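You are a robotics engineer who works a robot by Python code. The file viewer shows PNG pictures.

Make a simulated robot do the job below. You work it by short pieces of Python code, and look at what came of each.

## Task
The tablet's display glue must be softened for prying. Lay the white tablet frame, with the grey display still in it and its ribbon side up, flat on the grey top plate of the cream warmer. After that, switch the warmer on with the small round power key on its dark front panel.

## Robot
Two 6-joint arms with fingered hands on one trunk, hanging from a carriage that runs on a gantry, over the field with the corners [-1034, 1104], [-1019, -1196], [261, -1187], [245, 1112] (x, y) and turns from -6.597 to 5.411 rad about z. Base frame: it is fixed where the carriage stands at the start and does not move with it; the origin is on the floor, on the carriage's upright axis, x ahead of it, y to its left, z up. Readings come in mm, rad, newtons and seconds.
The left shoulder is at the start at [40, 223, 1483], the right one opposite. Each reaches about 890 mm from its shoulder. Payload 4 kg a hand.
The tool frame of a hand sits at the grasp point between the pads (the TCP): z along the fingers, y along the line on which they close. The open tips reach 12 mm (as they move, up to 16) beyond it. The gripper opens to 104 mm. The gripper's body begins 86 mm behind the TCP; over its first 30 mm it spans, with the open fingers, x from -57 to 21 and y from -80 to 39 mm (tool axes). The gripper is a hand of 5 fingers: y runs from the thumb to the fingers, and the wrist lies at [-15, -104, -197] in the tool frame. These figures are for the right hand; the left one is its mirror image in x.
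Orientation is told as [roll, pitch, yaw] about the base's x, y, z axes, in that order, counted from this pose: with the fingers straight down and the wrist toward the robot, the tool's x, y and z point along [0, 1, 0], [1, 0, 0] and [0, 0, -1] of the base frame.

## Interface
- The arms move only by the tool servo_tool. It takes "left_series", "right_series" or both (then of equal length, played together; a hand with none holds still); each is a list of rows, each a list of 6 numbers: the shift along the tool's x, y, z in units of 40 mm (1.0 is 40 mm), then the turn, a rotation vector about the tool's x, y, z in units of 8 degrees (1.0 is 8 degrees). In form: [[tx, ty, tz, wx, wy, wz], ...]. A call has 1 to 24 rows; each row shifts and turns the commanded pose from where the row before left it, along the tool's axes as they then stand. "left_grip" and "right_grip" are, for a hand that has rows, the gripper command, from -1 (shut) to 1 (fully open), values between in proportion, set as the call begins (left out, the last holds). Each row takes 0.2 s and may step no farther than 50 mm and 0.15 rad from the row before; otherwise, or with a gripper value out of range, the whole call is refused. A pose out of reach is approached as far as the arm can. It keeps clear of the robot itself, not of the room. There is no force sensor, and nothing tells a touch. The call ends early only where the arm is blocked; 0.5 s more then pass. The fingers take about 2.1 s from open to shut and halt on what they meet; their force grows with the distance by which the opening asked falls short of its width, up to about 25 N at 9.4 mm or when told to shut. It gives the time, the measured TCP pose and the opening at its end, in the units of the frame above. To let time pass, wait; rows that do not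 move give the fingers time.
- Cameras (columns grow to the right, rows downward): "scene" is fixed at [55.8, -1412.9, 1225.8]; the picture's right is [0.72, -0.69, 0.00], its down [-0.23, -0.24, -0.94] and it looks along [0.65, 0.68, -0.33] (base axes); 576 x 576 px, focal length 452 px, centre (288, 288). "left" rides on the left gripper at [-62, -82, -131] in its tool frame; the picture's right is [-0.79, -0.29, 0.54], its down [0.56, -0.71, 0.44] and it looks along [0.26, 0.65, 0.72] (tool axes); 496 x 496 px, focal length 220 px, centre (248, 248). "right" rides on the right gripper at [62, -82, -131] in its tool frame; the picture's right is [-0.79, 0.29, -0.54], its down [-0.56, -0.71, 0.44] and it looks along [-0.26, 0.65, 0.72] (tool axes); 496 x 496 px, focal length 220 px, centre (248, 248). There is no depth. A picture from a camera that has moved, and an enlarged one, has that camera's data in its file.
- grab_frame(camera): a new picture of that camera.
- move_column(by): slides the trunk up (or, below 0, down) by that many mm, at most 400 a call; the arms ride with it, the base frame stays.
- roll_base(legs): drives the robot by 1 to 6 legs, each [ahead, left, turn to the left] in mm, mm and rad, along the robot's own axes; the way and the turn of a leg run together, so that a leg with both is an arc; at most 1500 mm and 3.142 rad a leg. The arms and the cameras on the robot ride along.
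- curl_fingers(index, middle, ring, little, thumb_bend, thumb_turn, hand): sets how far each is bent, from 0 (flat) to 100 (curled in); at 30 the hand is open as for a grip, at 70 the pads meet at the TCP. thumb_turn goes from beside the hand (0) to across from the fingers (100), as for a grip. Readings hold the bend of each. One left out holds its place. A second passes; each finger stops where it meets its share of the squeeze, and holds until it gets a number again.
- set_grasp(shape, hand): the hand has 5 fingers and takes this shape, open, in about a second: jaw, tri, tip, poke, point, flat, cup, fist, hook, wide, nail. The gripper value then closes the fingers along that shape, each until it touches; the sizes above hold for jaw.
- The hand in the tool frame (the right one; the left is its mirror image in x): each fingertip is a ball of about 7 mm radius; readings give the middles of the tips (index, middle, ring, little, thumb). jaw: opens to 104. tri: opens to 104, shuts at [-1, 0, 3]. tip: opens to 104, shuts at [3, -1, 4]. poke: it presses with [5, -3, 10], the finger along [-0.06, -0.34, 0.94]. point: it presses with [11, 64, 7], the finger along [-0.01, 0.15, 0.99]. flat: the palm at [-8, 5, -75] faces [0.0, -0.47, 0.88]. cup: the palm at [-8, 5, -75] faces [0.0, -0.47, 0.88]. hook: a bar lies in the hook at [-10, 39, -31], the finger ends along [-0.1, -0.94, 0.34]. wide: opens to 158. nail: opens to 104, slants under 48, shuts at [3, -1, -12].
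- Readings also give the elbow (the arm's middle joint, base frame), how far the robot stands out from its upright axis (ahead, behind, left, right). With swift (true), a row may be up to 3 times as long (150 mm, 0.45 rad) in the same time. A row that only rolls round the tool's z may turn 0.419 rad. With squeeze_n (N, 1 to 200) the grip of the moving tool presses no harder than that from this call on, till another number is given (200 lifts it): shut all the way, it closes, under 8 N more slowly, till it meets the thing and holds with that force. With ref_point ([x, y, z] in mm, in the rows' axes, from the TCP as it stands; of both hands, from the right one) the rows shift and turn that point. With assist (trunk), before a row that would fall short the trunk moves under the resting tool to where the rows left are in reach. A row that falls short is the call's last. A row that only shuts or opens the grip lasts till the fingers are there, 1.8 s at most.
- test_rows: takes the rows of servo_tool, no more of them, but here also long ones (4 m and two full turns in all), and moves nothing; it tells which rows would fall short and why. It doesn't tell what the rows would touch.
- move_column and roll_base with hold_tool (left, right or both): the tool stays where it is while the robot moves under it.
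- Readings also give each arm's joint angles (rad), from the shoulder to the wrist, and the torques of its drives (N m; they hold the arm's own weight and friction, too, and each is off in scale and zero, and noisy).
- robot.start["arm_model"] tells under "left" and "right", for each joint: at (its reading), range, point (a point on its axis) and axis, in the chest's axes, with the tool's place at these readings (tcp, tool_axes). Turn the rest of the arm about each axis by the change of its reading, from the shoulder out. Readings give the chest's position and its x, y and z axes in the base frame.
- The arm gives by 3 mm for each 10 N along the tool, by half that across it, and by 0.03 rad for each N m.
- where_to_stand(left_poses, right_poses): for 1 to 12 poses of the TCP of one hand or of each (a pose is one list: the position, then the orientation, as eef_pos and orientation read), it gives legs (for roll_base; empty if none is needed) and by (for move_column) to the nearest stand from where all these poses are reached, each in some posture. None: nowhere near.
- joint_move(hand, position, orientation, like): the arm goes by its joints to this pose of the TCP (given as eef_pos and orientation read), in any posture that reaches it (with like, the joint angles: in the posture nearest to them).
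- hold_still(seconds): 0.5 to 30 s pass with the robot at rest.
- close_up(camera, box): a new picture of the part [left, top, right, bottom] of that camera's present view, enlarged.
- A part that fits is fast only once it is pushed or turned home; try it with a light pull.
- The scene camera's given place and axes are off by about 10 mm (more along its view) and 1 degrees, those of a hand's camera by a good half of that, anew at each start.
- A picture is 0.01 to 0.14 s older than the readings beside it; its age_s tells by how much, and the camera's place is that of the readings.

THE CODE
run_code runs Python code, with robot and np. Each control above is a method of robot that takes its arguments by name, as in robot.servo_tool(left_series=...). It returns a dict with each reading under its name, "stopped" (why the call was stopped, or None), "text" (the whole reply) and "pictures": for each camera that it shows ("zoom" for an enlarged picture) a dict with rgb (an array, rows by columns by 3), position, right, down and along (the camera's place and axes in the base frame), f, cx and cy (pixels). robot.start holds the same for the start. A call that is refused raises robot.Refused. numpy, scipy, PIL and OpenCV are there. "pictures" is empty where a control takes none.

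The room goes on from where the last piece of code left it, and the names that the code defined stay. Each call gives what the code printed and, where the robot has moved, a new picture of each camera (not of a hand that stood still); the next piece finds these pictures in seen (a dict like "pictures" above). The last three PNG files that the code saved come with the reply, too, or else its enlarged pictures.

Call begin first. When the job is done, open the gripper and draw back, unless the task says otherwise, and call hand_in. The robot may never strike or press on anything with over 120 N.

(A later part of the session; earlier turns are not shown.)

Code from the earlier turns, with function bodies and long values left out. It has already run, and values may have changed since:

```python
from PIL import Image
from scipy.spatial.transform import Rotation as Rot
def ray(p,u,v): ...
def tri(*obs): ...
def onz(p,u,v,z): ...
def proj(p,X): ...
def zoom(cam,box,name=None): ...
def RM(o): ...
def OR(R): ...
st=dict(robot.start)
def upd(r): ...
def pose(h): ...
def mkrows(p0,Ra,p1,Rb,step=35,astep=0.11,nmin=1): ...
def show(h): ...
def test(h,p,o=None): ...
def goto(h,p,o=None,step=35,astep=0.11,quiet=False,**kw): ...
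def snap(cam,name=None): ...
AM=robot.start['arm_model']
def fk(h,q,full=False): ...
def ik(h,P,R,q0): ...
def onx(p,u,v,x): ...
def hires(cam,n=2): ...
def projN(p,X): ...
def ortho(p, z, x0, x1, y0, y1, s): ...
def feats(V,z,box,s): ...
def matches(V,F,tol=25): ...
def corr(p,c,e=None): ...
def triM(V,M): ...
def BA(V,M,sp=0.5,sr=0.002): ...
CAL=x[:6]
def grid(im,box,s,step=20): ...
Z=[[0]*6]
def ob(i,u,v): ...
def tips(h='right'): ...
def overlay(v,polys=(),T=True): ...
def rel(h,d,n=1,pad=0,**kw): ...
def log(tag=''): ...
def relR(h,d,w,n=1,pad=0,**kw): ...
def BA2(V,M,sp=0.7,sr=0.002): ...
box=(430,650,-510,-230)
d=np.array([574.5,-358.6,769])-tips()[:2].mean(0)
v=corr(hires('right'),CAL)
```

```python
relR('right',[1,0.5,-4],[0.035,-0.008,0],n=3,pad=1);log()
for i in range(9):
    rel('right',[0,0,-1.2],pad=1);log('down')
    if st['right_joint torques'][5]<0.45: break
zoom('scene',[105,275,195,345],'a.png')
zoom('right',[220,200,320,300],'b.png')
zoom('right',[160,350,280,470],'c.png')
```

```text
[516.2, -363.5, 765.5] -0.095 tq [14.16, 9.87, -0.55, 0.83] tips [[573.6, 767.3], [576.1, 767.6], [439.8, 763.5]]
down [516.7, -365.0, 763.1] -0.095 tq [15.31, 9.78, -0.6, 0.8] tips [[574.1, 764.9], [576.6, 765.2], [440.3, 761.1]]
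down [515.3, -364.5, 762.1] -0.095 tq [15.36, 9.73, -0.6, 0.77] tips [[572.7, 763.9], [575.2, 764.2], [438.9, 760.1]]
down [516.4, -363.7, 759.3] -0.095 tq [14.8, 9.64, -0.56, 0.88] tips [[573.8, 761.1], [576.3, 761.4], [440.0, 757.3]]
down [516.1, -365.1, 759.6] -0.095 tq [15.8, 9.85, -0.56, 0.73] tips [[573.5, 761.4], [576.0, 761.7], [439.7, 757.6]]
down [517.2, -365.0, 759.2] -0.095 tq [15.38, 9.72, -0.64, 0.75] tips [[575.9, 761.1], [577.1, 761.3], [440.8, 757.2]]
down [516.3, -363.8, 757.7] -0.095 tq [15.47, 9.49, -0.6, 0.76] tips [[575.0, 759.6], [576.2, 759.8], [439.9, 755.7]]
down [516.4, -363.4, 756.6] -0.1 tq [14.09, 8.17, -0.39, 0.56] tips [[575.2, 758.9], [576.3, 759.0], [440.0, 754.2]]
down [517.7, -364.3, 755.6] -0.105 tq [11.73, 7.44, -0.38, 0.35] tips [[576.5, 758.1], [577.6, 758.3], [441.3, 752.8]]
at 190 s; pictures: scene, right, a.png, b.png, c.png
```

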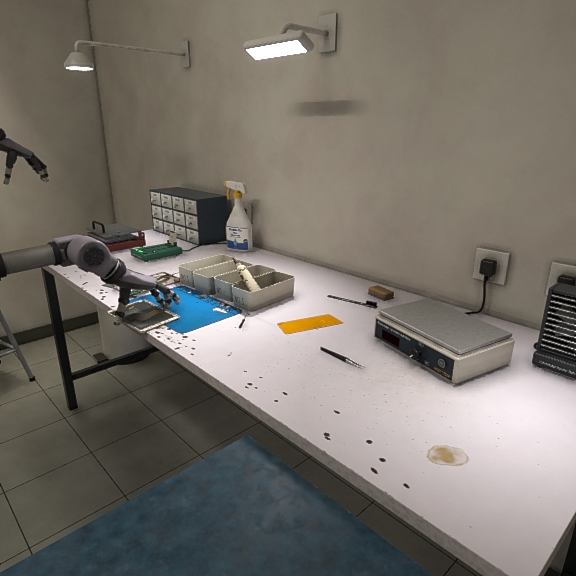

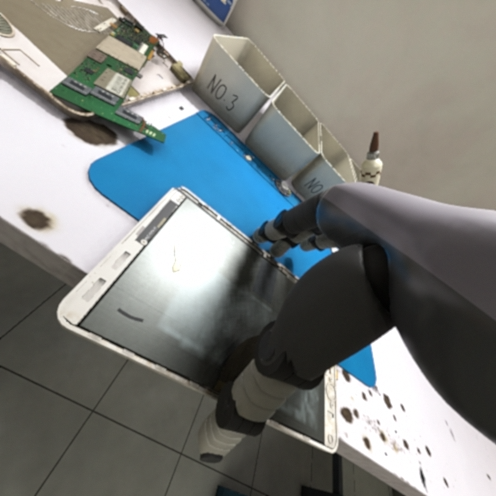

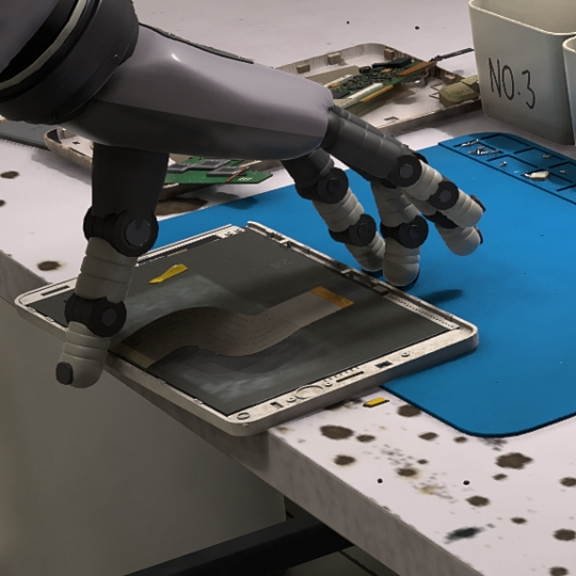

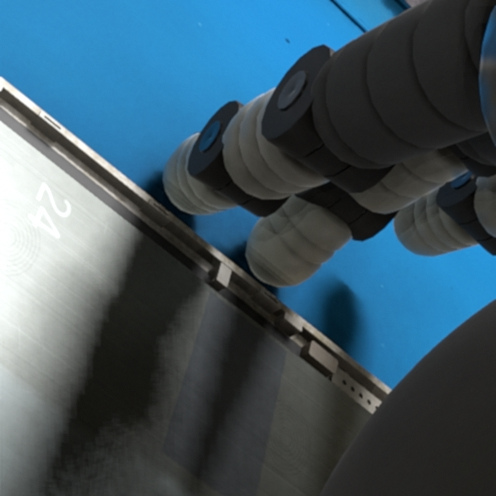

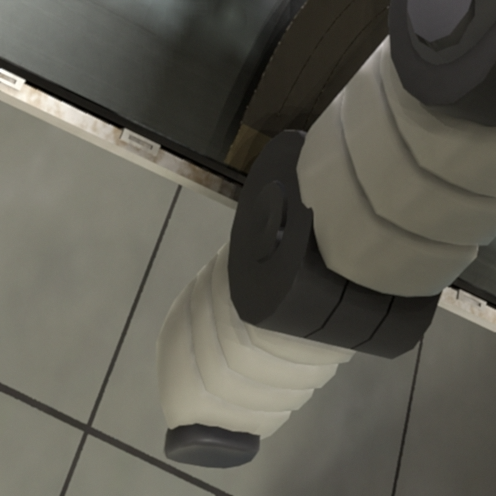

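```python
rel('right',[-5.5,-0.4,1.0],n=3,pad=1);log('to rim')
upd(robot.curl_fingers(thumb_bend=13,hand='right'));log('thumb');print(st['right_bend'],st['right_fingertips'])
upd(robot.curl_fingers(index=38,middle=38,thumb_bend=30,hand='right'))
upd(robot.hold_still(seconds=1.5));log('closed');print(st['right_gripper_width'],st['right_bend'],st['right_fingertips'])
zoom('scene',[105,275,195,345],'a.png')
zoom('right',[220,200,320,300],'b.png')
zoom('right',[160,350,280,470],'c.png')
```

```text
to rim [512.3, -363.8, 757.3] -0.101 tq [10.81, 8.03, -0.56, 0.2] tips [[571.0, 760.6], [572.2, 759.8], [435.9, 754.8]]
thumb [512.0, -363.1, 757.5] -0.104 tq [12.7, 7.77, -0.46, 0.46] tips [[570.7, 761.0], [570.7, 759.4], [439.3, 754.2]]
[29.0, 30.0, 17.0, 12.0, 10.0, 96.0] [[10.9, 59.8, 2.1], [-10.4, 57.9, 4.8], [-33.1, 78.2, -7.4], [-58.1, 68.3, -27.4], [1.4, -72.7, -4.4]]
closed [511.1, -363.6, 757.6] -0.093 tq [13.95, 8.74, -0.48, 0.78] tips [[571.7, 760.5], [571.6, 760.0], [448.6, 752.2]]
109.6 [27.0, 30.0, 17.0, 12.0, 33.0, 98.0] [[11.5, 61.7, 2.2], [-10.4, 59.8, 3.8], [-33.1, 78.2, -7.4], [-58.1, 68.3, -27.4], [0.2, -62.9, -0.5]]
at 195 s; pictures: scene, right, a.png, b.png, c.png
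```

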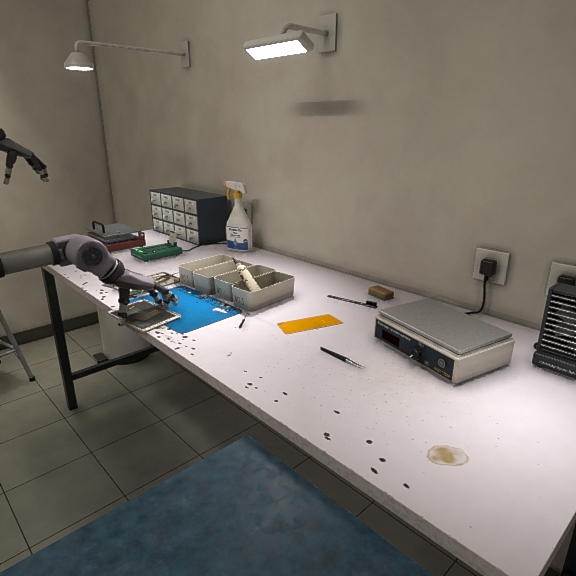

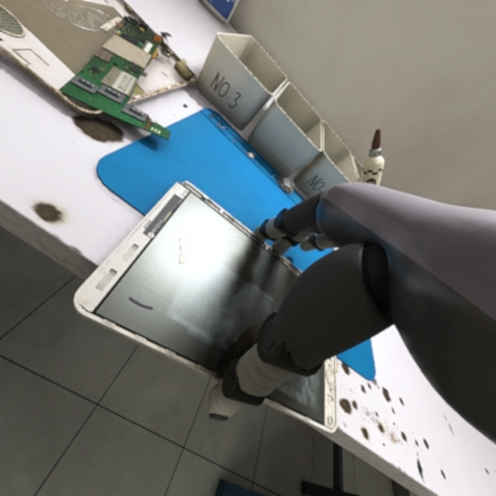

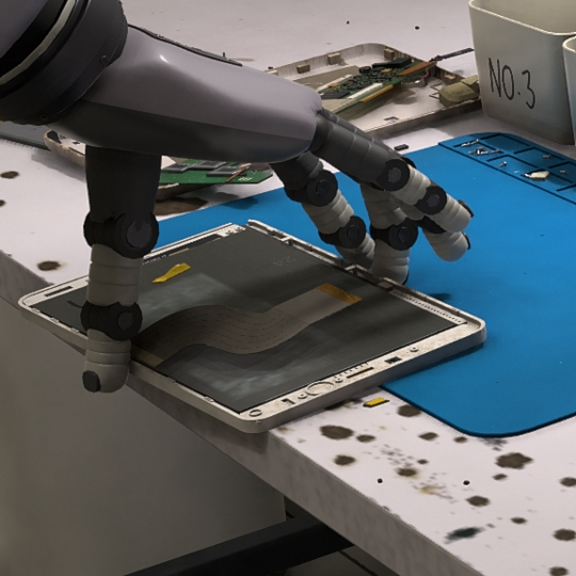

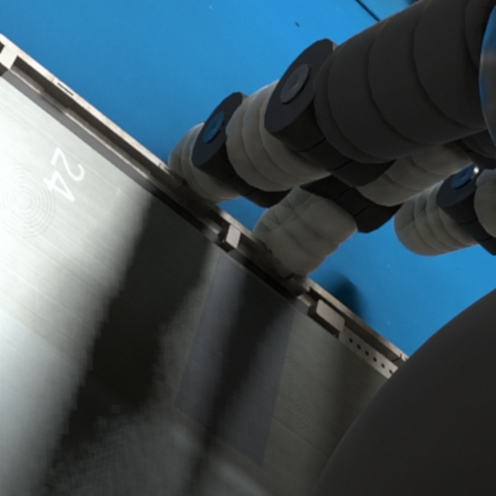

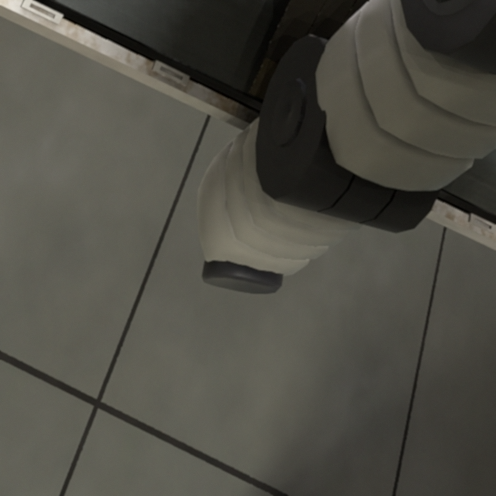

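```python
ZB=[60,170,340,450]
def tz(): 
    z=zoom('right',ZB);z['tcp'],z['R']=pose('right');return z
z0=tz()
rel('right',[0,0,8],n=8,pad=1);log('lift');print(st['right_gripper_width'],st['right_bend'],st['right_fingertips'])
z1=tz()
upd(robot.hold_still(seconds=4));log('hold');print(st['right_gripper_width'],st['right_bend'],st['right_fingertips'])
z2=tz()
Image.fromarray(np.hstack([z0['rgb'],z1['rgb'],z2['rgb']])).save('b.png')
zoom('right',[220,200,320,300],'c.png')
zoom('scene',[105,275,195,345],'a.png')
```

```text
lift [511.3, -364.5, 764.2] -0.094 tq [15.04, 9.75, -0.56, 0.72] tips [[571.9, 767.1], [571.8, 766.7], [451.7, 757.4]]
107.1 [27.0, 30.0, 17.0, 12.0, 33.0, 97.0] [[11.5, 61.7, 2.2], [-10.4, 59.8, 3.8], [-33.1, 78.2, -7.4], [-58.1, 68.3, -27.4], [1.5, -60.1, 1.1]]
hold [513.1, -364.5, 766.5] -0.095 tq [10.6, 7.02, -0.4, 0.27] tips [[576.5, 770.6], [571.6, 769.6], [457.4, 759.2]]
106.8 [26.0, 31.0, 17.0, 12.0, 33.0, 98.0] [[11.7, 64.6, 1.4], [-10.2, 57.9, 3.0], [-33.1, 78.2, -7.4], [-58.1, 68.3, -27.4], [0.1, -56.3, 2.0]]
at 201 s; pictures: scene, right, b.png, c.png, a.png
```

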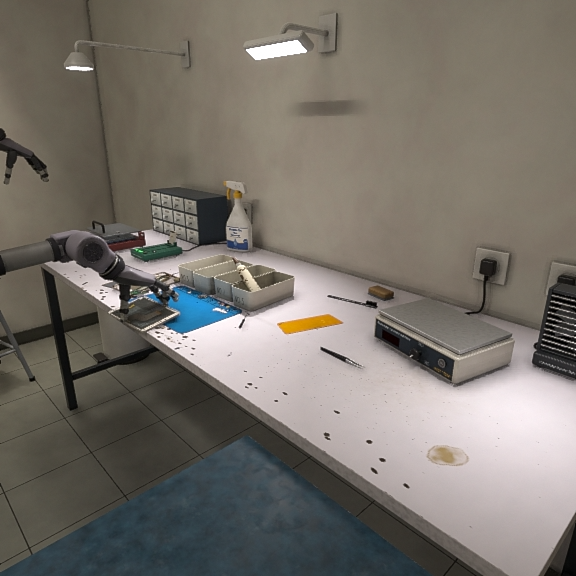

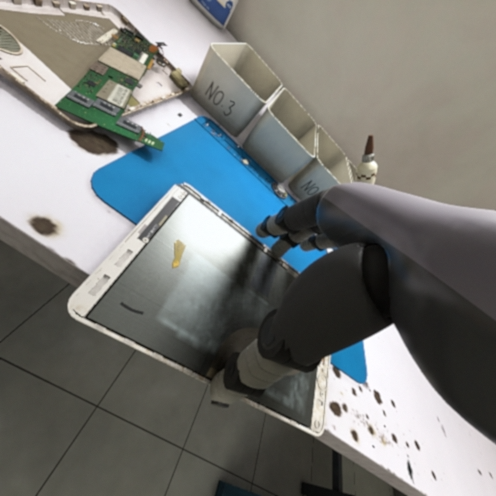

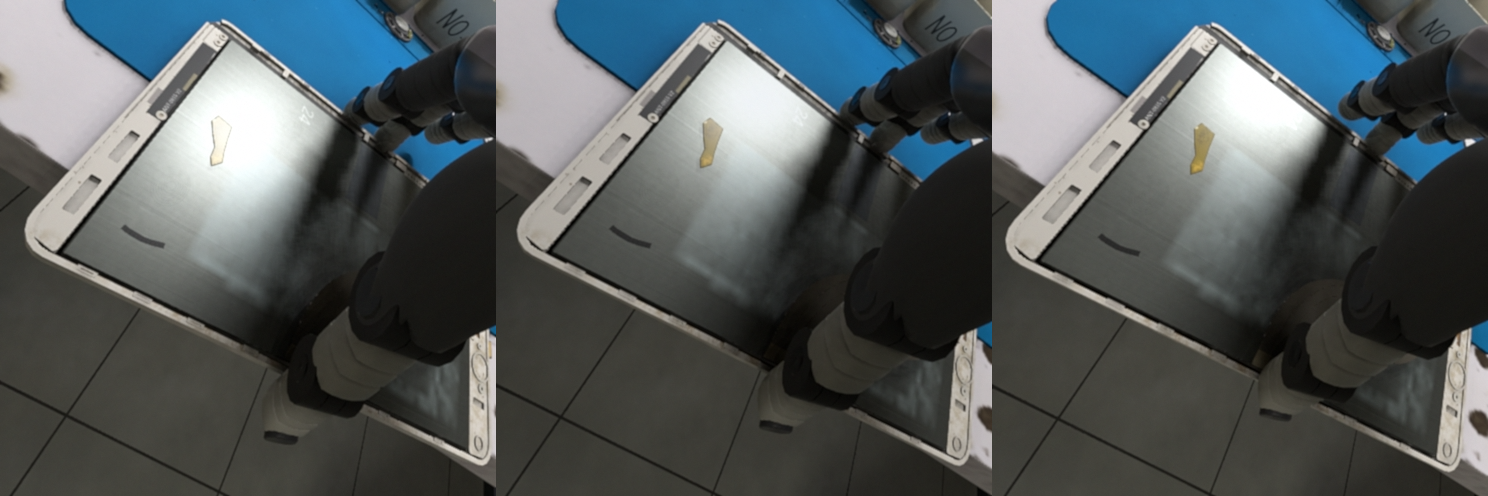

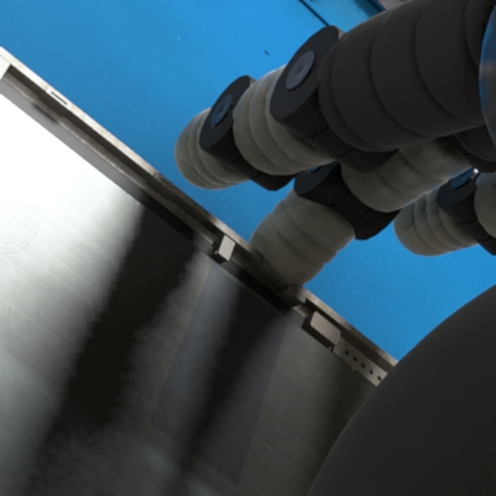

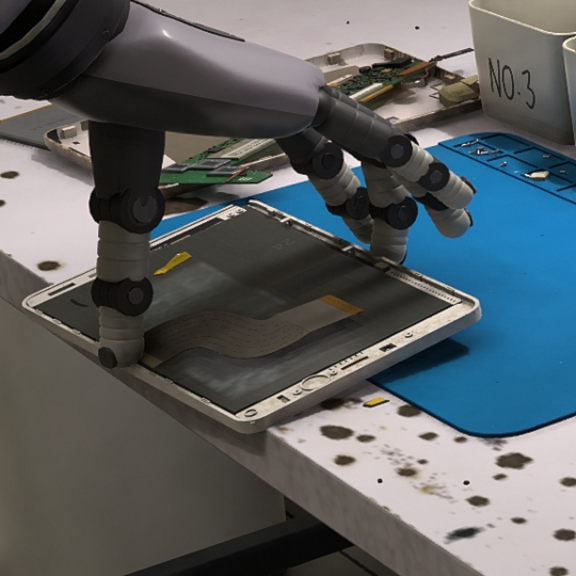

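```python
p,R=pose('right');piv=np.array([471,-365,751.]);E=Rot.from_rotvec([0,0.095,0]).as_matrix()
p1=piv+E@(p-piv);print(p1-p)
relR('right',p1-p,[0,0.095,0],n=6,pad=0);log('laid');print(st['right_fingertips'])
upd(robot.curl_fingers(index=24,middle=25,thumb_bend=8,hand='right'));upd(robot.hold_still(seconds=0.7));log('open');print(st['right_fingertips'])
zoom('scene',[105,275,195,345],'a.png')
v=corr(hires('right'),CAL)
box=(410,630,-510,-230)
Image.fromarray(grid(ortho(v,758.5,*box,4)[0],box,4)).save('b.png')
```

```text
[ 1.28   0.    -4.063]
laid [515.2, -363.7, 762.8] -0.001 tq [11.07, 6.67, -0.32, 0.24] tips [[578.6, 760.9], [572.2, 761.1], [459.1, 760.7]]
[[11.7, 64.6, 1.4], [-9.6, 56.4, 2.2], [-33.1, 78.2, -7.4], [-58.1, 68.3, -27.4], [0.1, -56.3, 2.0]]
open [513.3, -363.7, 759.5] -0.008 tq [15.37, 8.41, -0.66, 0.31] tips [[578.2, 758.6], [582.1, 758.7], [441.9, 762.0]]
[[12.3, 66.1, 0.9], [-9.7, 68.2, 1.8], [-33.1, 78.2, -7.4], [-58.1, 68.3, -27.4], [1.5, -71.5, -3.1]]
at 206 s; pictures: scene, right, a.png, b.png
```

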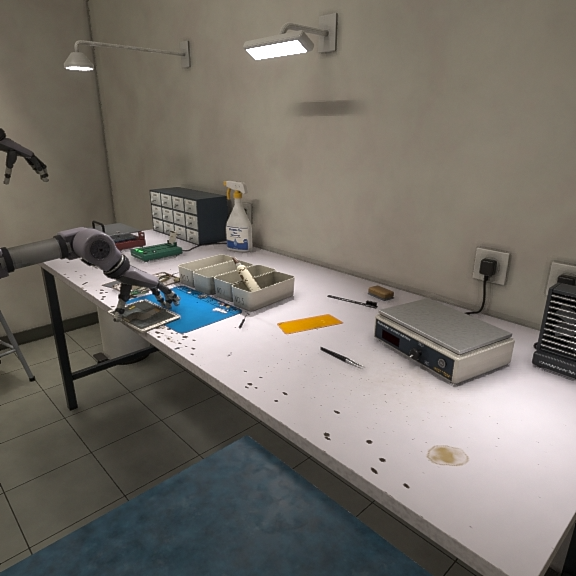

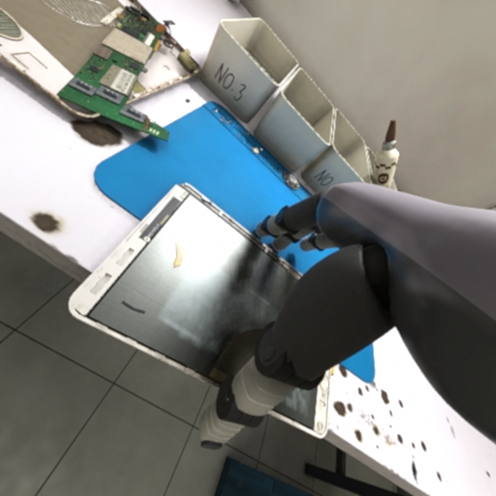

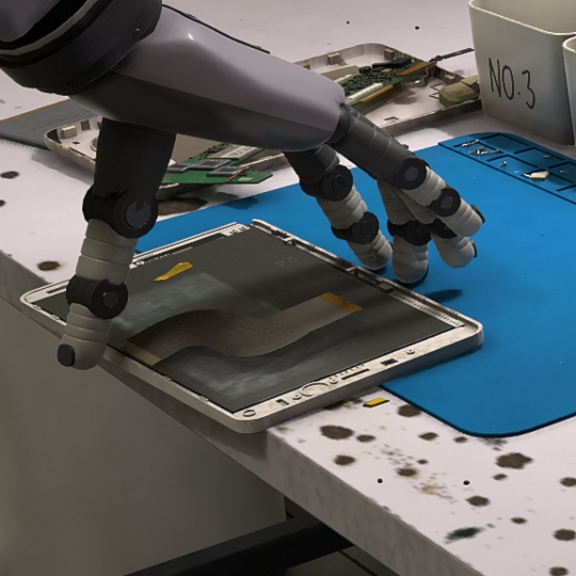

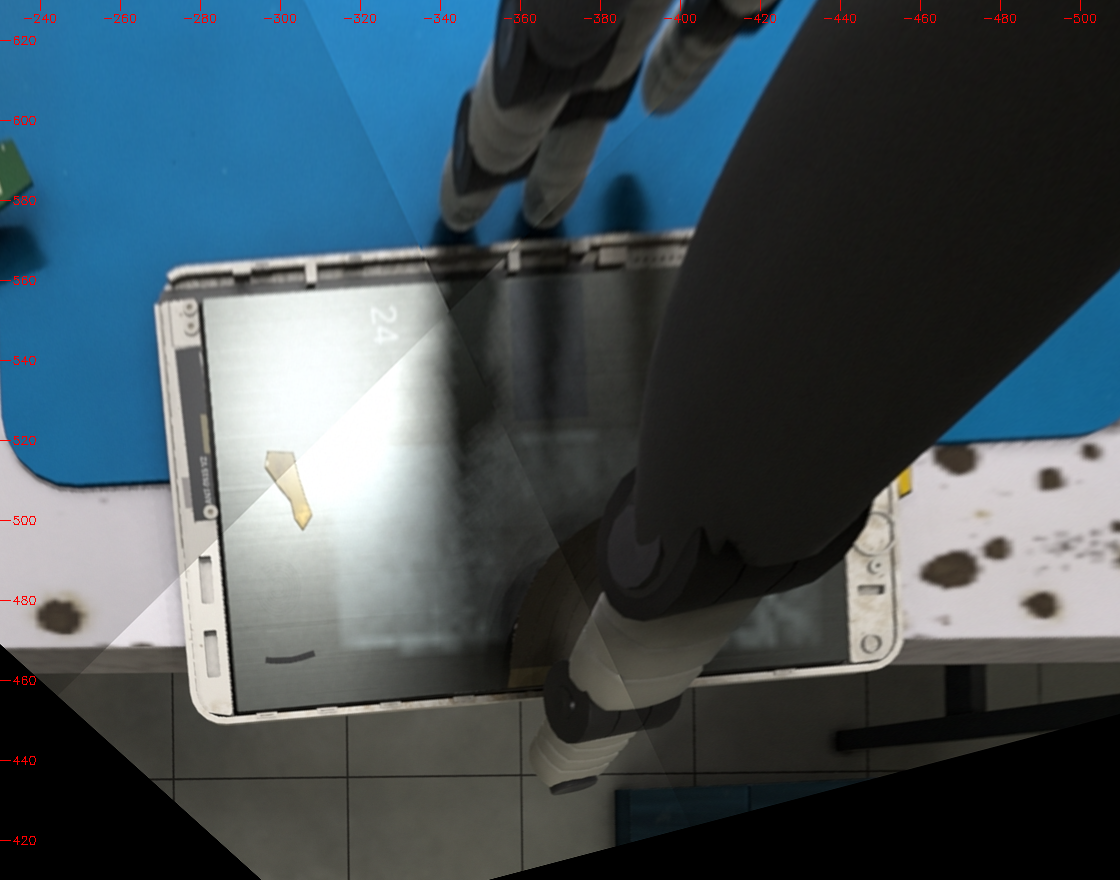

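```python
relR('right',[-4,-6,0.7],[0,0,-0.1],n=3,pad=1);log();print(tips()[:2])
for i in range(2):
    rel('right',[-7,0.5,0],n=3,pad=0);log('drag')
upd(robot.hold_still(seconds=0.5))
v=corr(hires('right'),CAL)
Image.fromarray(grid(ortho(v,758.5,*box,4)[0],box,4)).save('b.png')
zoom('scene',[95,275,185,345],'a.png')
```

```text
[509.1, -370.0, 759.0] -0.01 tq [16.06, 9.18, -0.66, 0.64] tips [[575.4, 758.1], [577.1, 757.1], [436.0, 763.1]]
[[ 575.399 -358.82   758.147]
 [ 577.06  -380.732  757.06 ]]
drag [502.0, -369.3, 761.2] -0.01 tq [13.37, 8.77, -0.59, 0.37] tips [[568.3, 760.3], [569.2, 760.1], [427.3, 765.7]]
drag [494.4, -369.8, 760.4] -0.012 tq [12.81, 9.31, -0.6, 0.51] tips [[563.7, 761.6], [562.3, 759.5], [419.7, 764.7]]
at 213 s; pictures: scene, right, b.png, a.png
```

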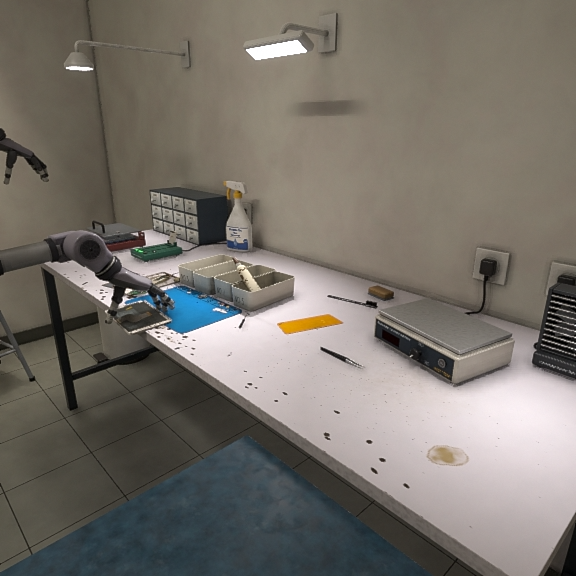

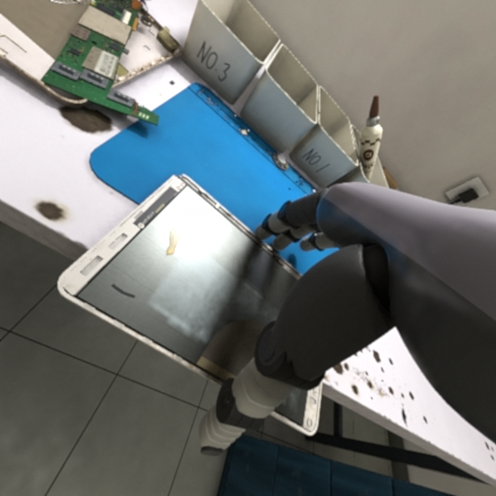

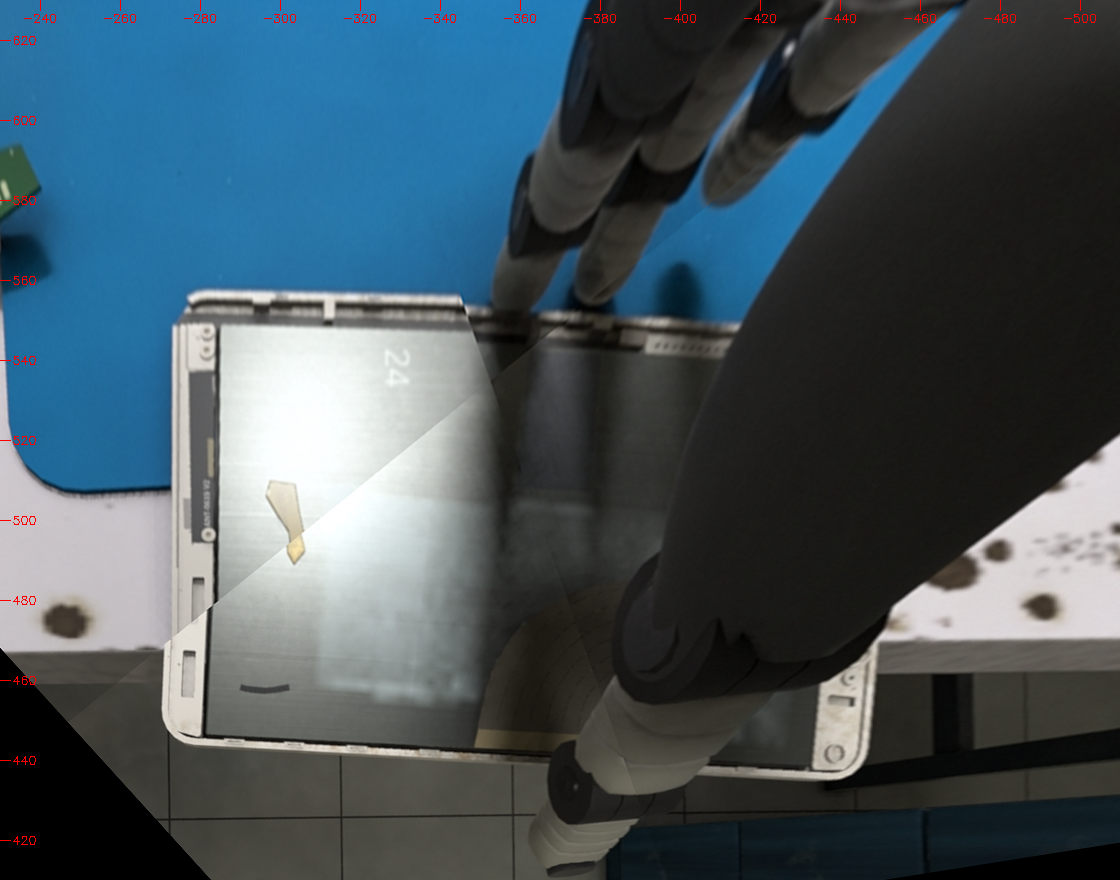

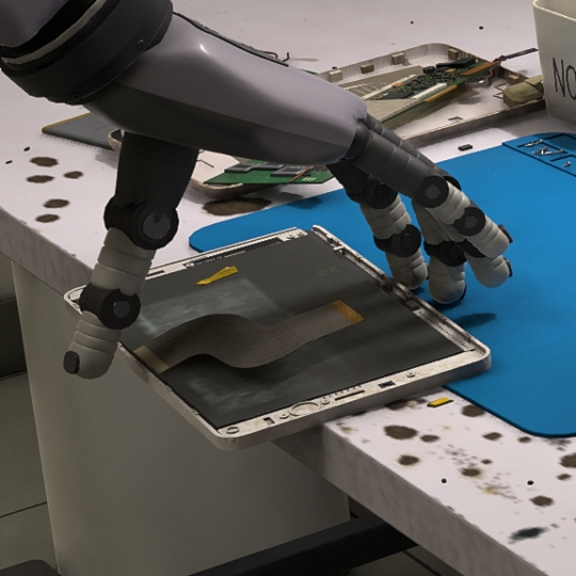

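```python
upd(robot.curl_fingers(index=25,middle=25,hand='right'))
rel('right',[5,0,2],n=2)
relR('right',[0,22,0],[0,0,0.04],n=3,pad=1);log();print(tips()[:2])
T=tips()[:2];dx=(554.0-4+6.0)-T[:,0].min();print(dx)
rel('right',[dx,0,760.5-T[:,2].mean()],n=5,pad=1);log()
rel('right',[6,0,3],n=2)
rel('right',[0,0,60],n=5)
goto('right',[480,-450,880],[0,0.1,0]);upd(robot.hold_still(seconds=0.5))
v=corr(hires('right'),CAL)
Image.fromarray(grid(ortho(v,757,*box,4)[0],box,4)).save('b.png')
zoom('scene',[95,275,185,345],'a.png')
```

```text
[500.4, -348.5, 761.5] -0.008 tq [15.29, 9.53, -0.57, 0.65] tips [[563.6, 760.6], [568.6, 760.6], [425.6, 766.1]]
[[ 563.557 -335.824  760.65 ]
 [ 568.606 -357.151  760.636]]
-7.556577018720191
 [492.1, -347.9, 761.4] -0.008 tq [14.26, 9.56, -0.57, 0.71] tips [[555.3, 760.5], [560.3, 760.5], [417.2, 766.0]]
right t 221.4 pos [482.7, -449.1, 879.0] ori [-0.002, 0.105, -0.001] w 125.1 q [0.07, 0.431, 0.0, 1.908, 0.382, -1.408, 0.143] stopped None
at 222 s; pictures: scene, right, b.png, a.png
```

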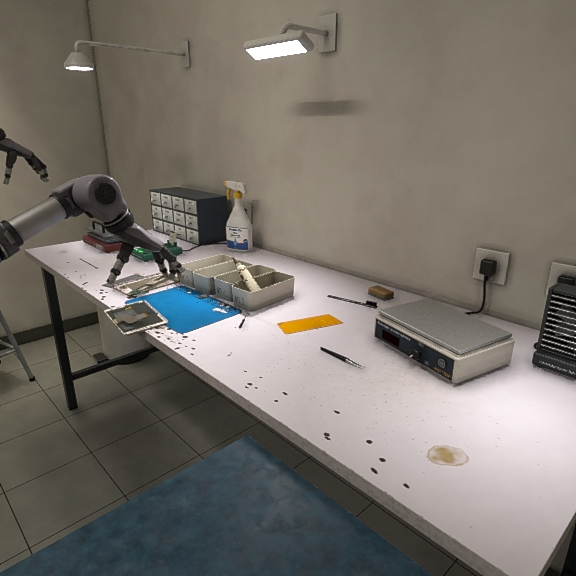

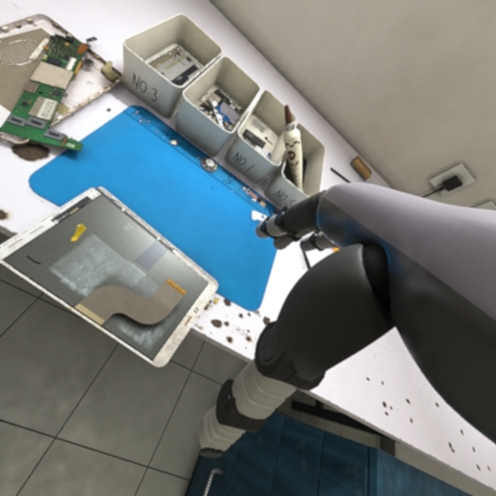

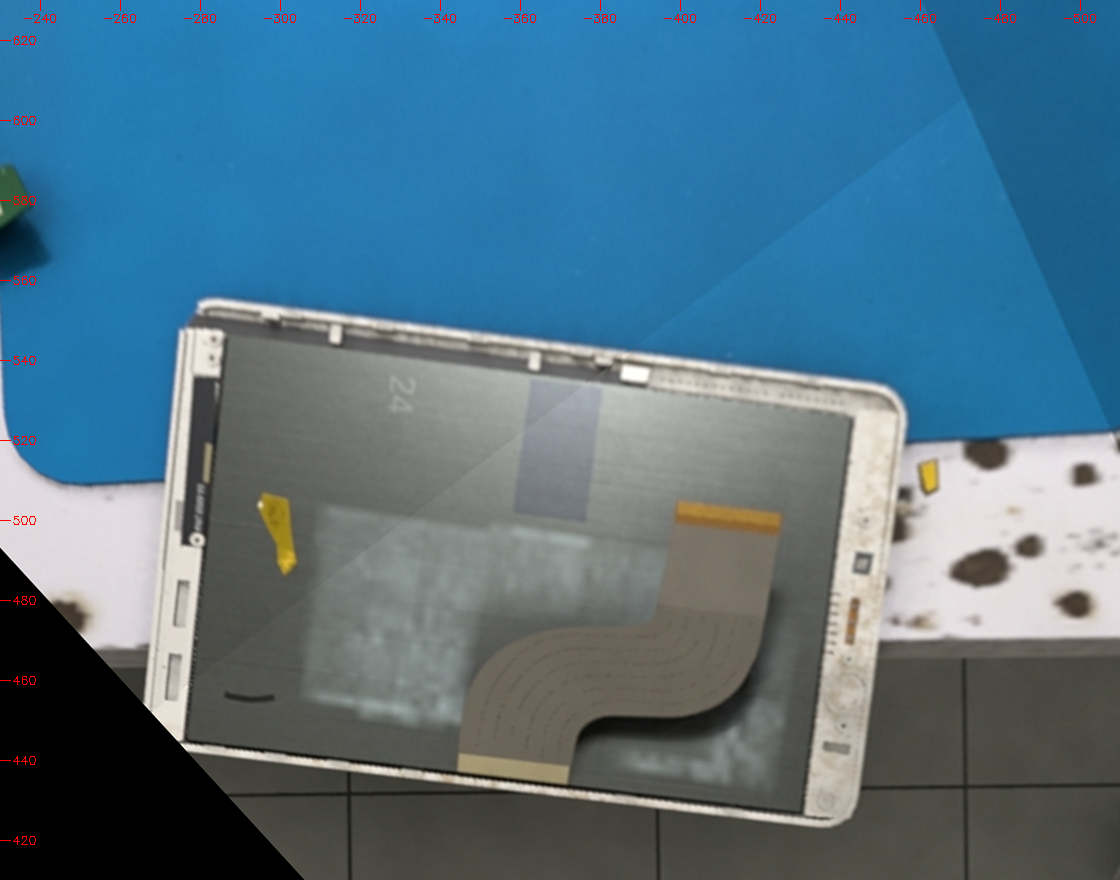

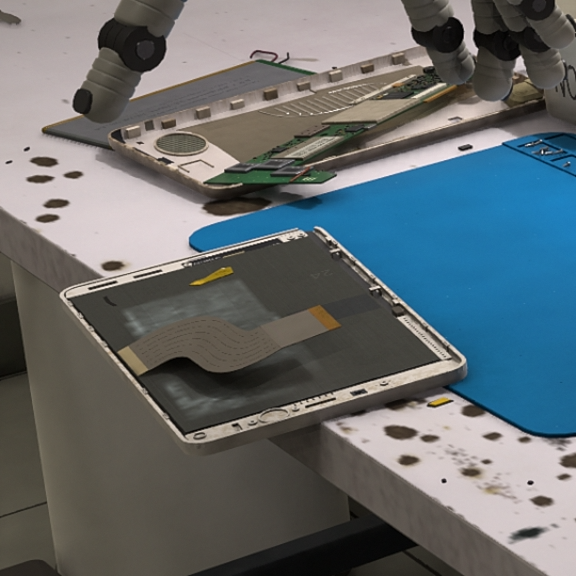

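```python
def Rup(yaw,up=0.0,roll=0.0):
    B=np.array([[0,-1,0],[0,0,-1],[1,0,0]],float).T
    return Rot.from_euler('xyz',[roll,-up,yaw]).as_matrix()@B
print(Rup(0),np.linalg.det(Rup(0)),OR(Rup(-0.12)))
lo=np.array([r[0] for r in AM['right']['range']]);hi=np.array([r[1] for r in AM['right']['range']])
res=[]
for psi in [-0.6,-0.3,0,0.3,0.6]:
  for x in [600,700]:
    for y in [-450,-330,-200]:
      for z in [-520,-420]:
        for q0 in ([0,0.3,0,1.5,1.5,-0.8,1.5],[0,0.3,0,1.5,-1.5,-0.8,-1.5]):
            q,e=ik('right',np.array([x,y,z]),Rup(psi),q0)
            if e<0.5:
                m=np.minimum(q-lo,hi-q)[[0,1,3,4,5,6]].min();pts=fk('right',q,True)[2]
                res.append((min(m,abs(q[5])),psi,x,y,z,q,pts[3]))
res.sort(key=lambda r:-r[0])
for r in res[:25]: print(round(r[0],2),r[1:5],r[5],r[6].round(0))
```

```text
solution.py:74: UserWarning: Gimbal lock detected. Setting third angle to zero since it is not possible to uniquely determine all angles.
[[ 0.  0.  1.]
 [-1.  0.  0.]
 [ 0. -1.  0.]] 1.0 [-3.022  1.571  0.   ]
0.86 (0.6, 600, -330, -420) [ 0.173  0.528  0.     1.19  -1.773  0.865 -1.176] [ 121. -396. -288.]
0.85 (0.6, 600, -450, -420) [ 0.237  0.662  0.     1.303  1.373 -0.973  2.151] [ 133. -435. -257.]
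0.8 (0.6, 600, -450, -420) [ 0.293  0.658  0.     0.837 -1.497  0.975 -1.503] [ 148. -433. -252.]
0.75 (0.6, 600, -330, -520) [ 0.213  0.348  0.     1.229  1.119 -0.843  2.081] [ 138. -340. -310.]
0.74 (0.6, 600, -330, -520) [ 0.258  0.393  0.     0.777 -1.599  0.781 -1.625] [ 150. -355. -300.]
0.73 (0.6, 600, -450, -520) [ 0.437  0.532  0.     0.761  1.467 -0.946  1.693] [ 193. -398. -256.]
0.72 (0.6, 700, -330, -420) [ 0.51   0.317  0.     1.119  0.97  -0.997  2.218] [ 226. -330. -271.]
0.7 (0.6, 600, -200, -420) [ 0.147  0.296  0.     1.4   -2.164  0.869 -0.914] [ 118. -323. -321.]
0.68 (0.3, 700, -330, -420) [ 0.421  0.371  0.     0.966 -2.13   0.679 -0.877] [ 199. -348. -280.]
0.68 (0.3, 600, -330, -420) [ 0.087  0.501  0.     1.395 -2.143  0.677 -0.64 ] [  96. -388. -298.]
0.67 (0.3, 600, -450, -420) [ 0.135  0.658  0.     1.112 -1.681  0.666 -1.047] [ 107. -433. -266.]
0.65 (0.6, 700, -330, -420) [ 0.556  0.402  0.     0.683 -1.831  0.89  -1.4  ] [ 233. -358. -253.]
0.64 (0.3, 600, -450, -520) [ 0.205  0.465  0.     1.142  1.142 -0.642  2.256] [ 132. -377. -295.]
0.62 (0.6, 700, -200, -420) [ 0.468  0.217  0.     0.946 -2.14   0.827 -1.107] [ 219. -297. -286.]
0.62 (0.3, 600, -450, -520) [ 0.258  0.483  0.     0.679 -1.412  0.615 -1.602] [ 147. -383. -287.]
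0.61 (0.6, 600, -200, -520) [ 0.183  0.204  0.     1.009 -1.939  0.679 -1.35 ] [ 131. -293. -326.]
0.6 (0.3, 700, -450, -420) [ 0.504  0.43   0.     1.045  0.94  -0.815  2.405] [ 217. -367. -259.]
0.58 (0.6, 600, -330, -420) [ 0.139  0.431  0.     1.596  0.997 -0.979  2.42 ] [ 113. -367. -305.]
0.57 (0.3, 700, -330, -520) [ 0.501  0.18   0.     0.842  0.813 -0.571  2.307] [ 229. -285. -283.]
0.57 (0.3, 700, -450, -420) [ 0.555  0.504  0.     0.6   -1.746  0.718 -1.307] [ 225. -389. -240.]
0.55 (0, 600, -450, -420) [ 0.087  0.648  0.     1.318 -2.257  0.549 -0.294] [  94. -431. -271.]
0.52 (-0.6, 600, -450, -420) [ 0.202  0.122  0.     1.389 -0.497 -0.856 -2.333] [ 138. -265. -329.]
0.52 (-0.6, 600, -450, -520) [ 0.25   0.116  0.     0.954 -0.783 -0.538 -1.976] [ 154. -263. -324.]
0.5 (-0.6, 700, -450, -420) [ 0.542  0.097  0.     0.871 -0.612 -0.69  -2.225] [ 243. -256. -278.]
0.5 (0.3, 600, -330, -520) [ 0.138  0.349  0.     0.998 -1.829  0.498 -1.193] [ 115. -341. -316.]
at 222 s; pictures: none, as the robot has not moved
```

```python
res=[]
for psi in [-1.0,-0.8,-0.6,-0.4]:
  for x in [450,550,650]:
    for y in [-650,-550,-450]:
      for z in [-520,-440]:
        for q0 in ([0,0.3,0,1.5,-1.5,-0.8,-1.5],):
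            q,e=ik('right',np.array([x,y,z]),Rup(psi),q0)
            if e<0.5:
                m=np.minimum(q-lo,hi-q)[[0,1,3,4,5,6]].min();pts=fk('right',q,True)[2]
                res.append((min(m,abs(q[5])),psi,x,y,z,q,pts[3]))
res.sort(key=lambda r:-r[0])
for r in res[:22]: print(round(r[0],2),r[1:5],r[5],r[6].round(0))
print(st['robot x, y, heading'],st['chest position'],st['left_eef_pos'],st['left_elbow'])
```

```text
0.93 (-1.0, 450, -650, -440) [-0.054  0.528  0.     1.407 -0.369 -0.935 -1.828] [  54. -396. -299.]
0.81 (-1.0, 550, -650, -440) [ 0.321  0.405  0.     0.997 -0.482 -0.821 -1.922] [ 168. -358. -291.]
0.79 (-0.8, 450, -550, -440) [-0.179  0.387  0.     1.643 -0.447 -0.921 -1.977] [  13. -353. -319.]
0.76 (-0.8, 450, -650, -440) [-0.17   0.618  0.     1.468 -0.261 -0.763 -1.911] [  22. -422. -282.]
0.76 (-0.6, 450, -550, -440) [-0.279  0.493  0.     1.691 -0.31  -0.758 -2.074] [ -15. -386. -300.]
0.72 (-0.6, 550, -550, -440) [ 0.066  0.37   0.     1.406 -0.281 -0.745 -2.285] [  91. -347. -318.]
0.7 (-1.0, 450, -550, -440) [-0.071  0.303  0.     1.562 -0.568 -1.07  -1.873] [  47. -326. -330.]
0.7 (-0.8, 550, -650, -440) [ 0.215  0.47   0.     1.118 -0.3   -0.704 -2.12 ] [ 135. -379. -293.]
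0.69 (-0.8, 550, -550, -440) [ 0.15   0.293  0.     1.316 -0.484 -0.862 -2.084] [ 119. -322. -321.]
0.69 (-1.0, 450, -650, -520) [ 0.036  0.43   0.     1.052 -0.591 -0.688 -1.661] [  82. -366. -312.]
0.68 (-0.8, 450, -550, -520) [-0.121  0.313  0.     1.318 -0.649 -0.684 -1.799] [  31. -329. -329.]
0.65 (-1.0, 450, -550, -520) [-0.025  0.252  0.     1.242 -0.736 -0.848 -1.674] [  62. -309. -334.]
0.63 (-1.0, 550, -550, -440) [ 0.251  0.232  0.     1.192 -0.638 -0.982 -1.902] [ 152. -302. -317.]
0.63 (-0.8, 650, -550, -440) [ 0.515  0.228  0.     0.793 -0.633 -0.692 -2.017] [ 232. -301. -277.]
0.63 (-0.4, 450, -450, -440) [-0.331  0.297  0.     1.848 -0.306 -0.728 -2.376] [ -38. -324. -321.]
0.61 (-0.6, 650, -550, -440) [ 0.425  0.281  0.     0.948 -0.367 -0.612 -2.334] [ 204. -318. -289.]
0.61 (-1.0, 550, -550, -520) [ 0.317  0.208  0.     0.81  -0.852 -0.748 -1.619] [ 174. -294. -311.]
0.61 (-0.8, 550, -550, -520) [ 0.211  0.254  0.     0.949 -0.722 -0.607 -1.822] [ 139. -310. -319.]
0.59 (-0.6, 550, -650, -440) [ 0.133  0.545  0.     1.196 -0.057 -0.586 -2.364] [ 109. -401. -288.]
0.58 (-0.6, 450, -450, -440) [-0.253  0.181  0.     1.794 -0.513 -0.85  -2.223] [ -15. -285. -335.]
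0.58 (-0.4, 450, -550, -440) [-0.368  0.612  0.     1.705 -0.154 -0.577 -2.183] [ -33. -421. -274.]
0.57 (-0.6, 450, -650, -440) [-0.272  0.715  0.     1.487 -0.143 -0.567 -2.003] [  -1. -449. -258.]
[1.1, -71.4, -0.003] [0.6, -68.0, 1303.6] [457.9, 323.8, 1042.5] [96.2, 491.2, 1350.5]
at 222 s; pictures: none, as the robot has not moved
```

```python
import warnings;warnings.filterwarnings('ignore')
def base_to(x,y,h,**kw):
    x0,y0,h0=st['robot x, y, heading'];c,s=np.cos(h0),np.sin(h0);dx,dy=x-x0,y-y0
    legs=[[float(c*dx+s*dy),float(-s*dx+c*dy),0.0]]
    if abs(h-h0)>0.01: legs.append([0,0,float(h-h0)])
    r=upd(robot.roll_base(legs=legs,**kw));print('base',r['stopped'],st['robot x, y, heading'],st['chest position']);return r
def chestT(): return np.array(st['chest position']),Rot.from_euler('z',st['robot x, y, heading'][2]).as_matrix()
def ikw(P,R,q0=None,h='right'):
    c,H=chestT();return ik(h,H.T@(np.array(P)-c),H.T@R,st[h+'_joint angles'] if q0 is None else q0)
goto('right',[500,-480,900],[0,0,0])
base_to(-309,-174,0.578);show('right');show('left')
P=np.array([310,-330,880.]);Rg=Rup(-0.122)
q,e=ikw(P,Rg,[0,0.3,0,1.5,-0.4,-0.8,-2.1]);print(q,e)
```

```text
right t 222.7 pos [497.9, -480.0, 900.3] ori [0.005, -0.001, 0.003] w 125.4 q [0.042, 0.569, 0.0, 1.906, 0.487, -1.257, 0.194] stopped None
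base None [-305.0, -172.0, 0.584] [-304.0, -172.4, 1303.7]
right t 226.5 pos [338.4, -246.3, 899.2] ori [0.005, 0.0, 0.581] w 125.4 q [0.042, 0.569, 0.0, 1.906, 0.487, -1.257, 0.194] stopped None
left t 226.5 pos [-135.9, 405.2, 1042.6] ori [0.002, -0.002, 0.587] w 103.7 q [-0.475, 1.775, 0.0, 2.283, 0.681, -0.74, 1.257] stopped None
[-0.289  0.219  0.     1.861 -0.538 -0.955 -2.123] 0.0
at 227 s; pictures: scene, right, left
```

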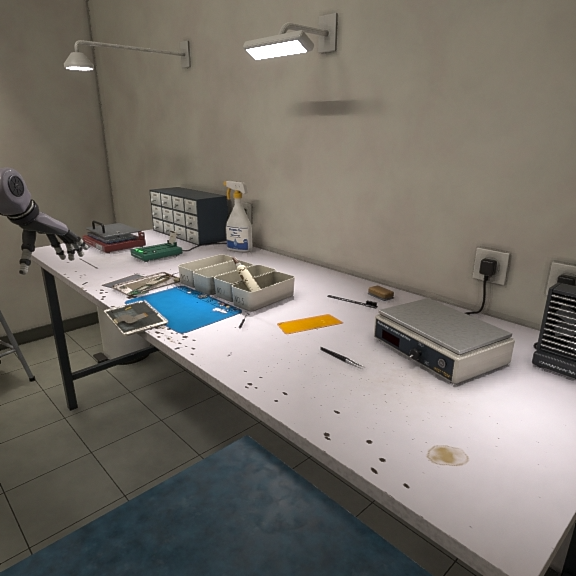

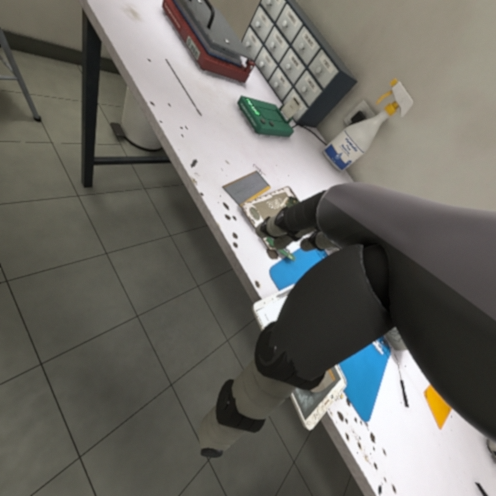

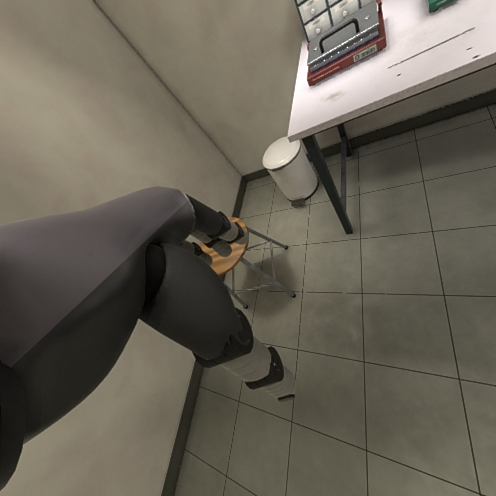

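```python
c,H=chestT();qa=np.array(st['right_joint angles'])
print(np.array([c+H@fk('right',qa+(q-qa)*t)[0] for t in np.linspace(0,1,7)]).round(0).tolist())
upd(robot.set_grasp(shape='jaw',hand='right'))
try:
    upd(robot.joint_move(hand='right',position=P.tolist(),orientation=[float(a) for a in OR(Rg)],like=[float(a) for a in q]));show('right')
except robot.Refused as ex: print(ex)
print(pose('right')[1])
for sh in ['jaw','tri']:
    upd(robot.set_grasp(shape=sh,hand='right'))
    for gq in [-0.2,-0.6,-0.9]:
        upd(robot.servo_tool(right_series=Z*4,right_grip=gq));print(sh,gq,st['right_gripper_width'],st['right_bend'],st['right_fingertips'])
    zoom('scene',[0,200,90,290],sh+'.png')
zoom('right',[180,180,360,360],'c.png')
```

```text
[[338.0, -246.0, 899.0], [339.0, -274.0, 877.0], [340.0, -301.0, 865.0], [338.0, -323.0, 863.0], [334.0, -335.0, 867.0], [324.0, -338.0, 874.0], [310.0, -330.0, 880.0]]
right t 230.3 pos [311.3, -330.2, 880.7] ori [2.361, 1.566, -0.902] w 104.1 q [-0.29, 0.22, 0.0, 1.857, -0.543, -0.951, -2.119] stopped None
[[-0.121  0.003  0.993]
 [-0.993 -0.004 -0.121]
 [ 0.003 -1.     0.003]]
jaw -0.2 42.8 [54.0, 54.0, 54.0, 54.0, 53.0, 100.0] [[7.6, 27.8, 4.4], [-9.7, 28.5, 4.5], [-28.5, 27.4, 0.2], [-49.5, 28.6, -12.3], [0.1, -28.9, 3.0]]
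jaw -0.6 20.2 [62.0, 62.0, 62.0, 61.0, 62.0, 100.0] [[7.2, 17.5, 4.0], [-9.6, 17.4, 4.2], [-26.6, 17.8, -0.3], [-47.0, 19.4, -12.5], [0.9, -18.2, 3.6]]
jaw -0.9 5.6 [67.0, 68.0, 68.0, 67.0, 68.0, 100.0] [[6.0, 10.2, 4.3], [-10.1, 9.5, 3.9], [-27.8, 9.9, -0.3], [-45.8, 11.9, -11.5], [-0.7, -10.3, 2.7]]
tri -0.2 42.0 [54.0, 54.0, 95.0, 96.0, 54.0, 100.0] [[8.6, 28.7, 4.6], [-9.9, 28.0, 3.3], [-26.5, -7.1, -55.3], [-41.8, -9.7, -62.0], [0.6, -28.5, 3.3]]
tri -0.6 20.3 [62.0, 61.0, 95.0, 96.0, 62.0, 100.0] [[7.7, 17.2, 4.1], [-10.7, 17.2, 4.1], [-26.5, -7.1, -55.3], [-41.8, -9.7, -62.0], [-0.6, -18.7, 2.7]]
tri -0.9 6.8 [69.0, 69.0, 95.0, 96.0, 67.0, 100.0] [[6.0, 9.8, 3.3], [-10.3, 8.9, 3.9], [-26.5, -7.1, -55.3], [-41.8, -9.7, -62.0], [0.2, -9.9, 2.5]]
at 244 s; pictures: scene, right, jaw.png, tri.png, c.png
```

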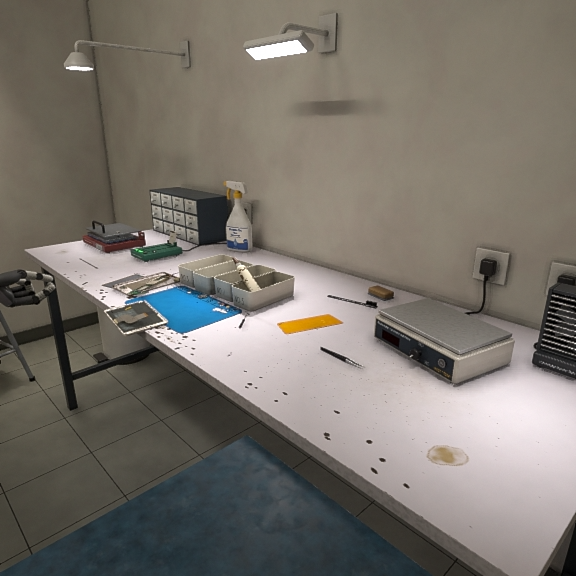

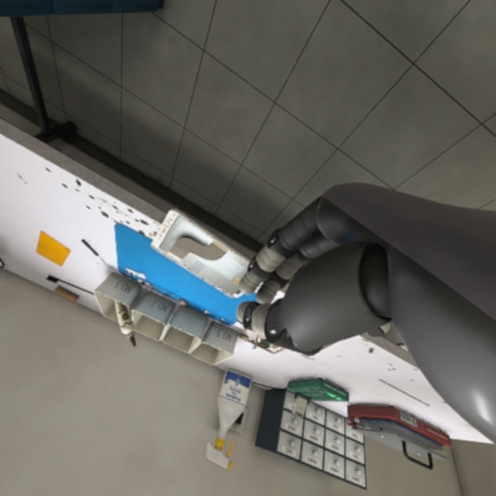

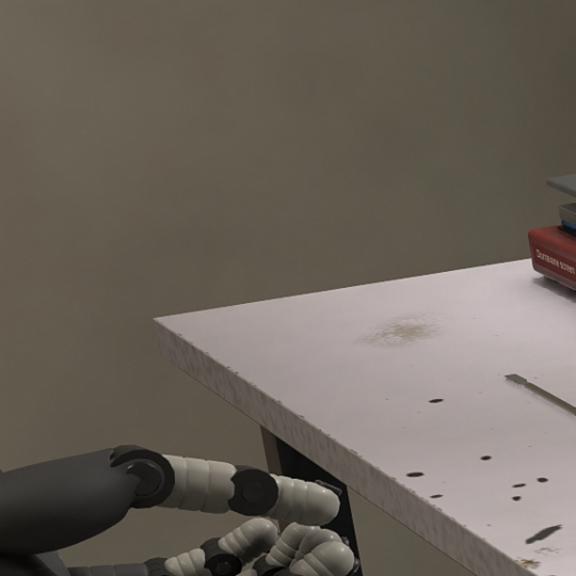

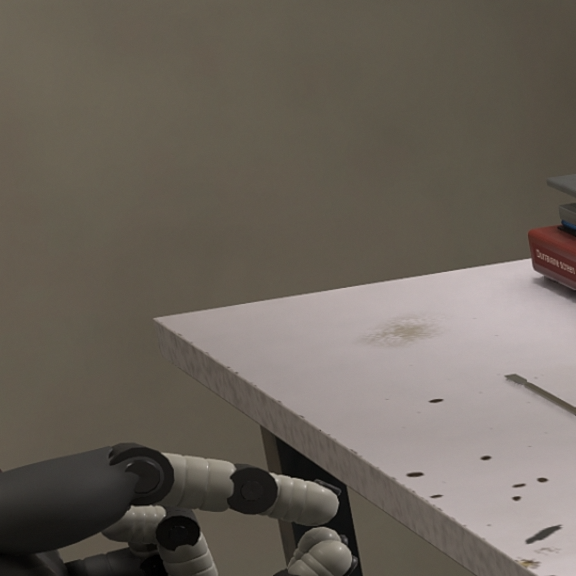

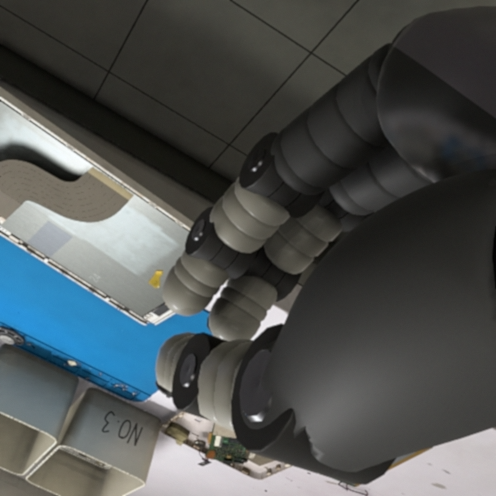

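```python
goto('right',[400,-400,880],Rg)
zoom('scene',[20,245,120,345],'a.png')
upd(robot.servo_tool(right_series=Z*4,right_grip=-0.2))
upd(robot.move_column(by=-70));show('right')
goto('right',[380,-326,800],Rg);upd(robot.hold_still(seconds=0.5))
v=corr(hires('right'),CAL)
Image.fromarray(grid(ortho(v,756,*box,4)[0],box,4)).save('b.png')
zoom('scene',[20,270,180,370],'c.png')
```

```text
right t 244.9 pos [397.4, -399.5, 879.1] ori [-0.116, 1.563, 2.905] w 6.9 q [-0.204, 0.52, 0.0, 1.663, -0.284, -0.864, -2.035] stopped None
right t 247.9 pos [399.4, -401.2, 810.2] ori [-0.022, 1.565, 2.996] w 43.1 q [-0.206, 0.524, 0.0, 1.665, -0.281, -0.866, -2.035] stopped None
right t 249.0 pos [378.4, -324.2, 802.0] ori [3.006, 1.567, -0.258] w 43.1 q [-0.106, 0.274, 0.0, 1.649, -0.473, -0.909, -2.133] stopped None
at 249 s; pictures: scene, right, left, a.png, b.png, c.png
```

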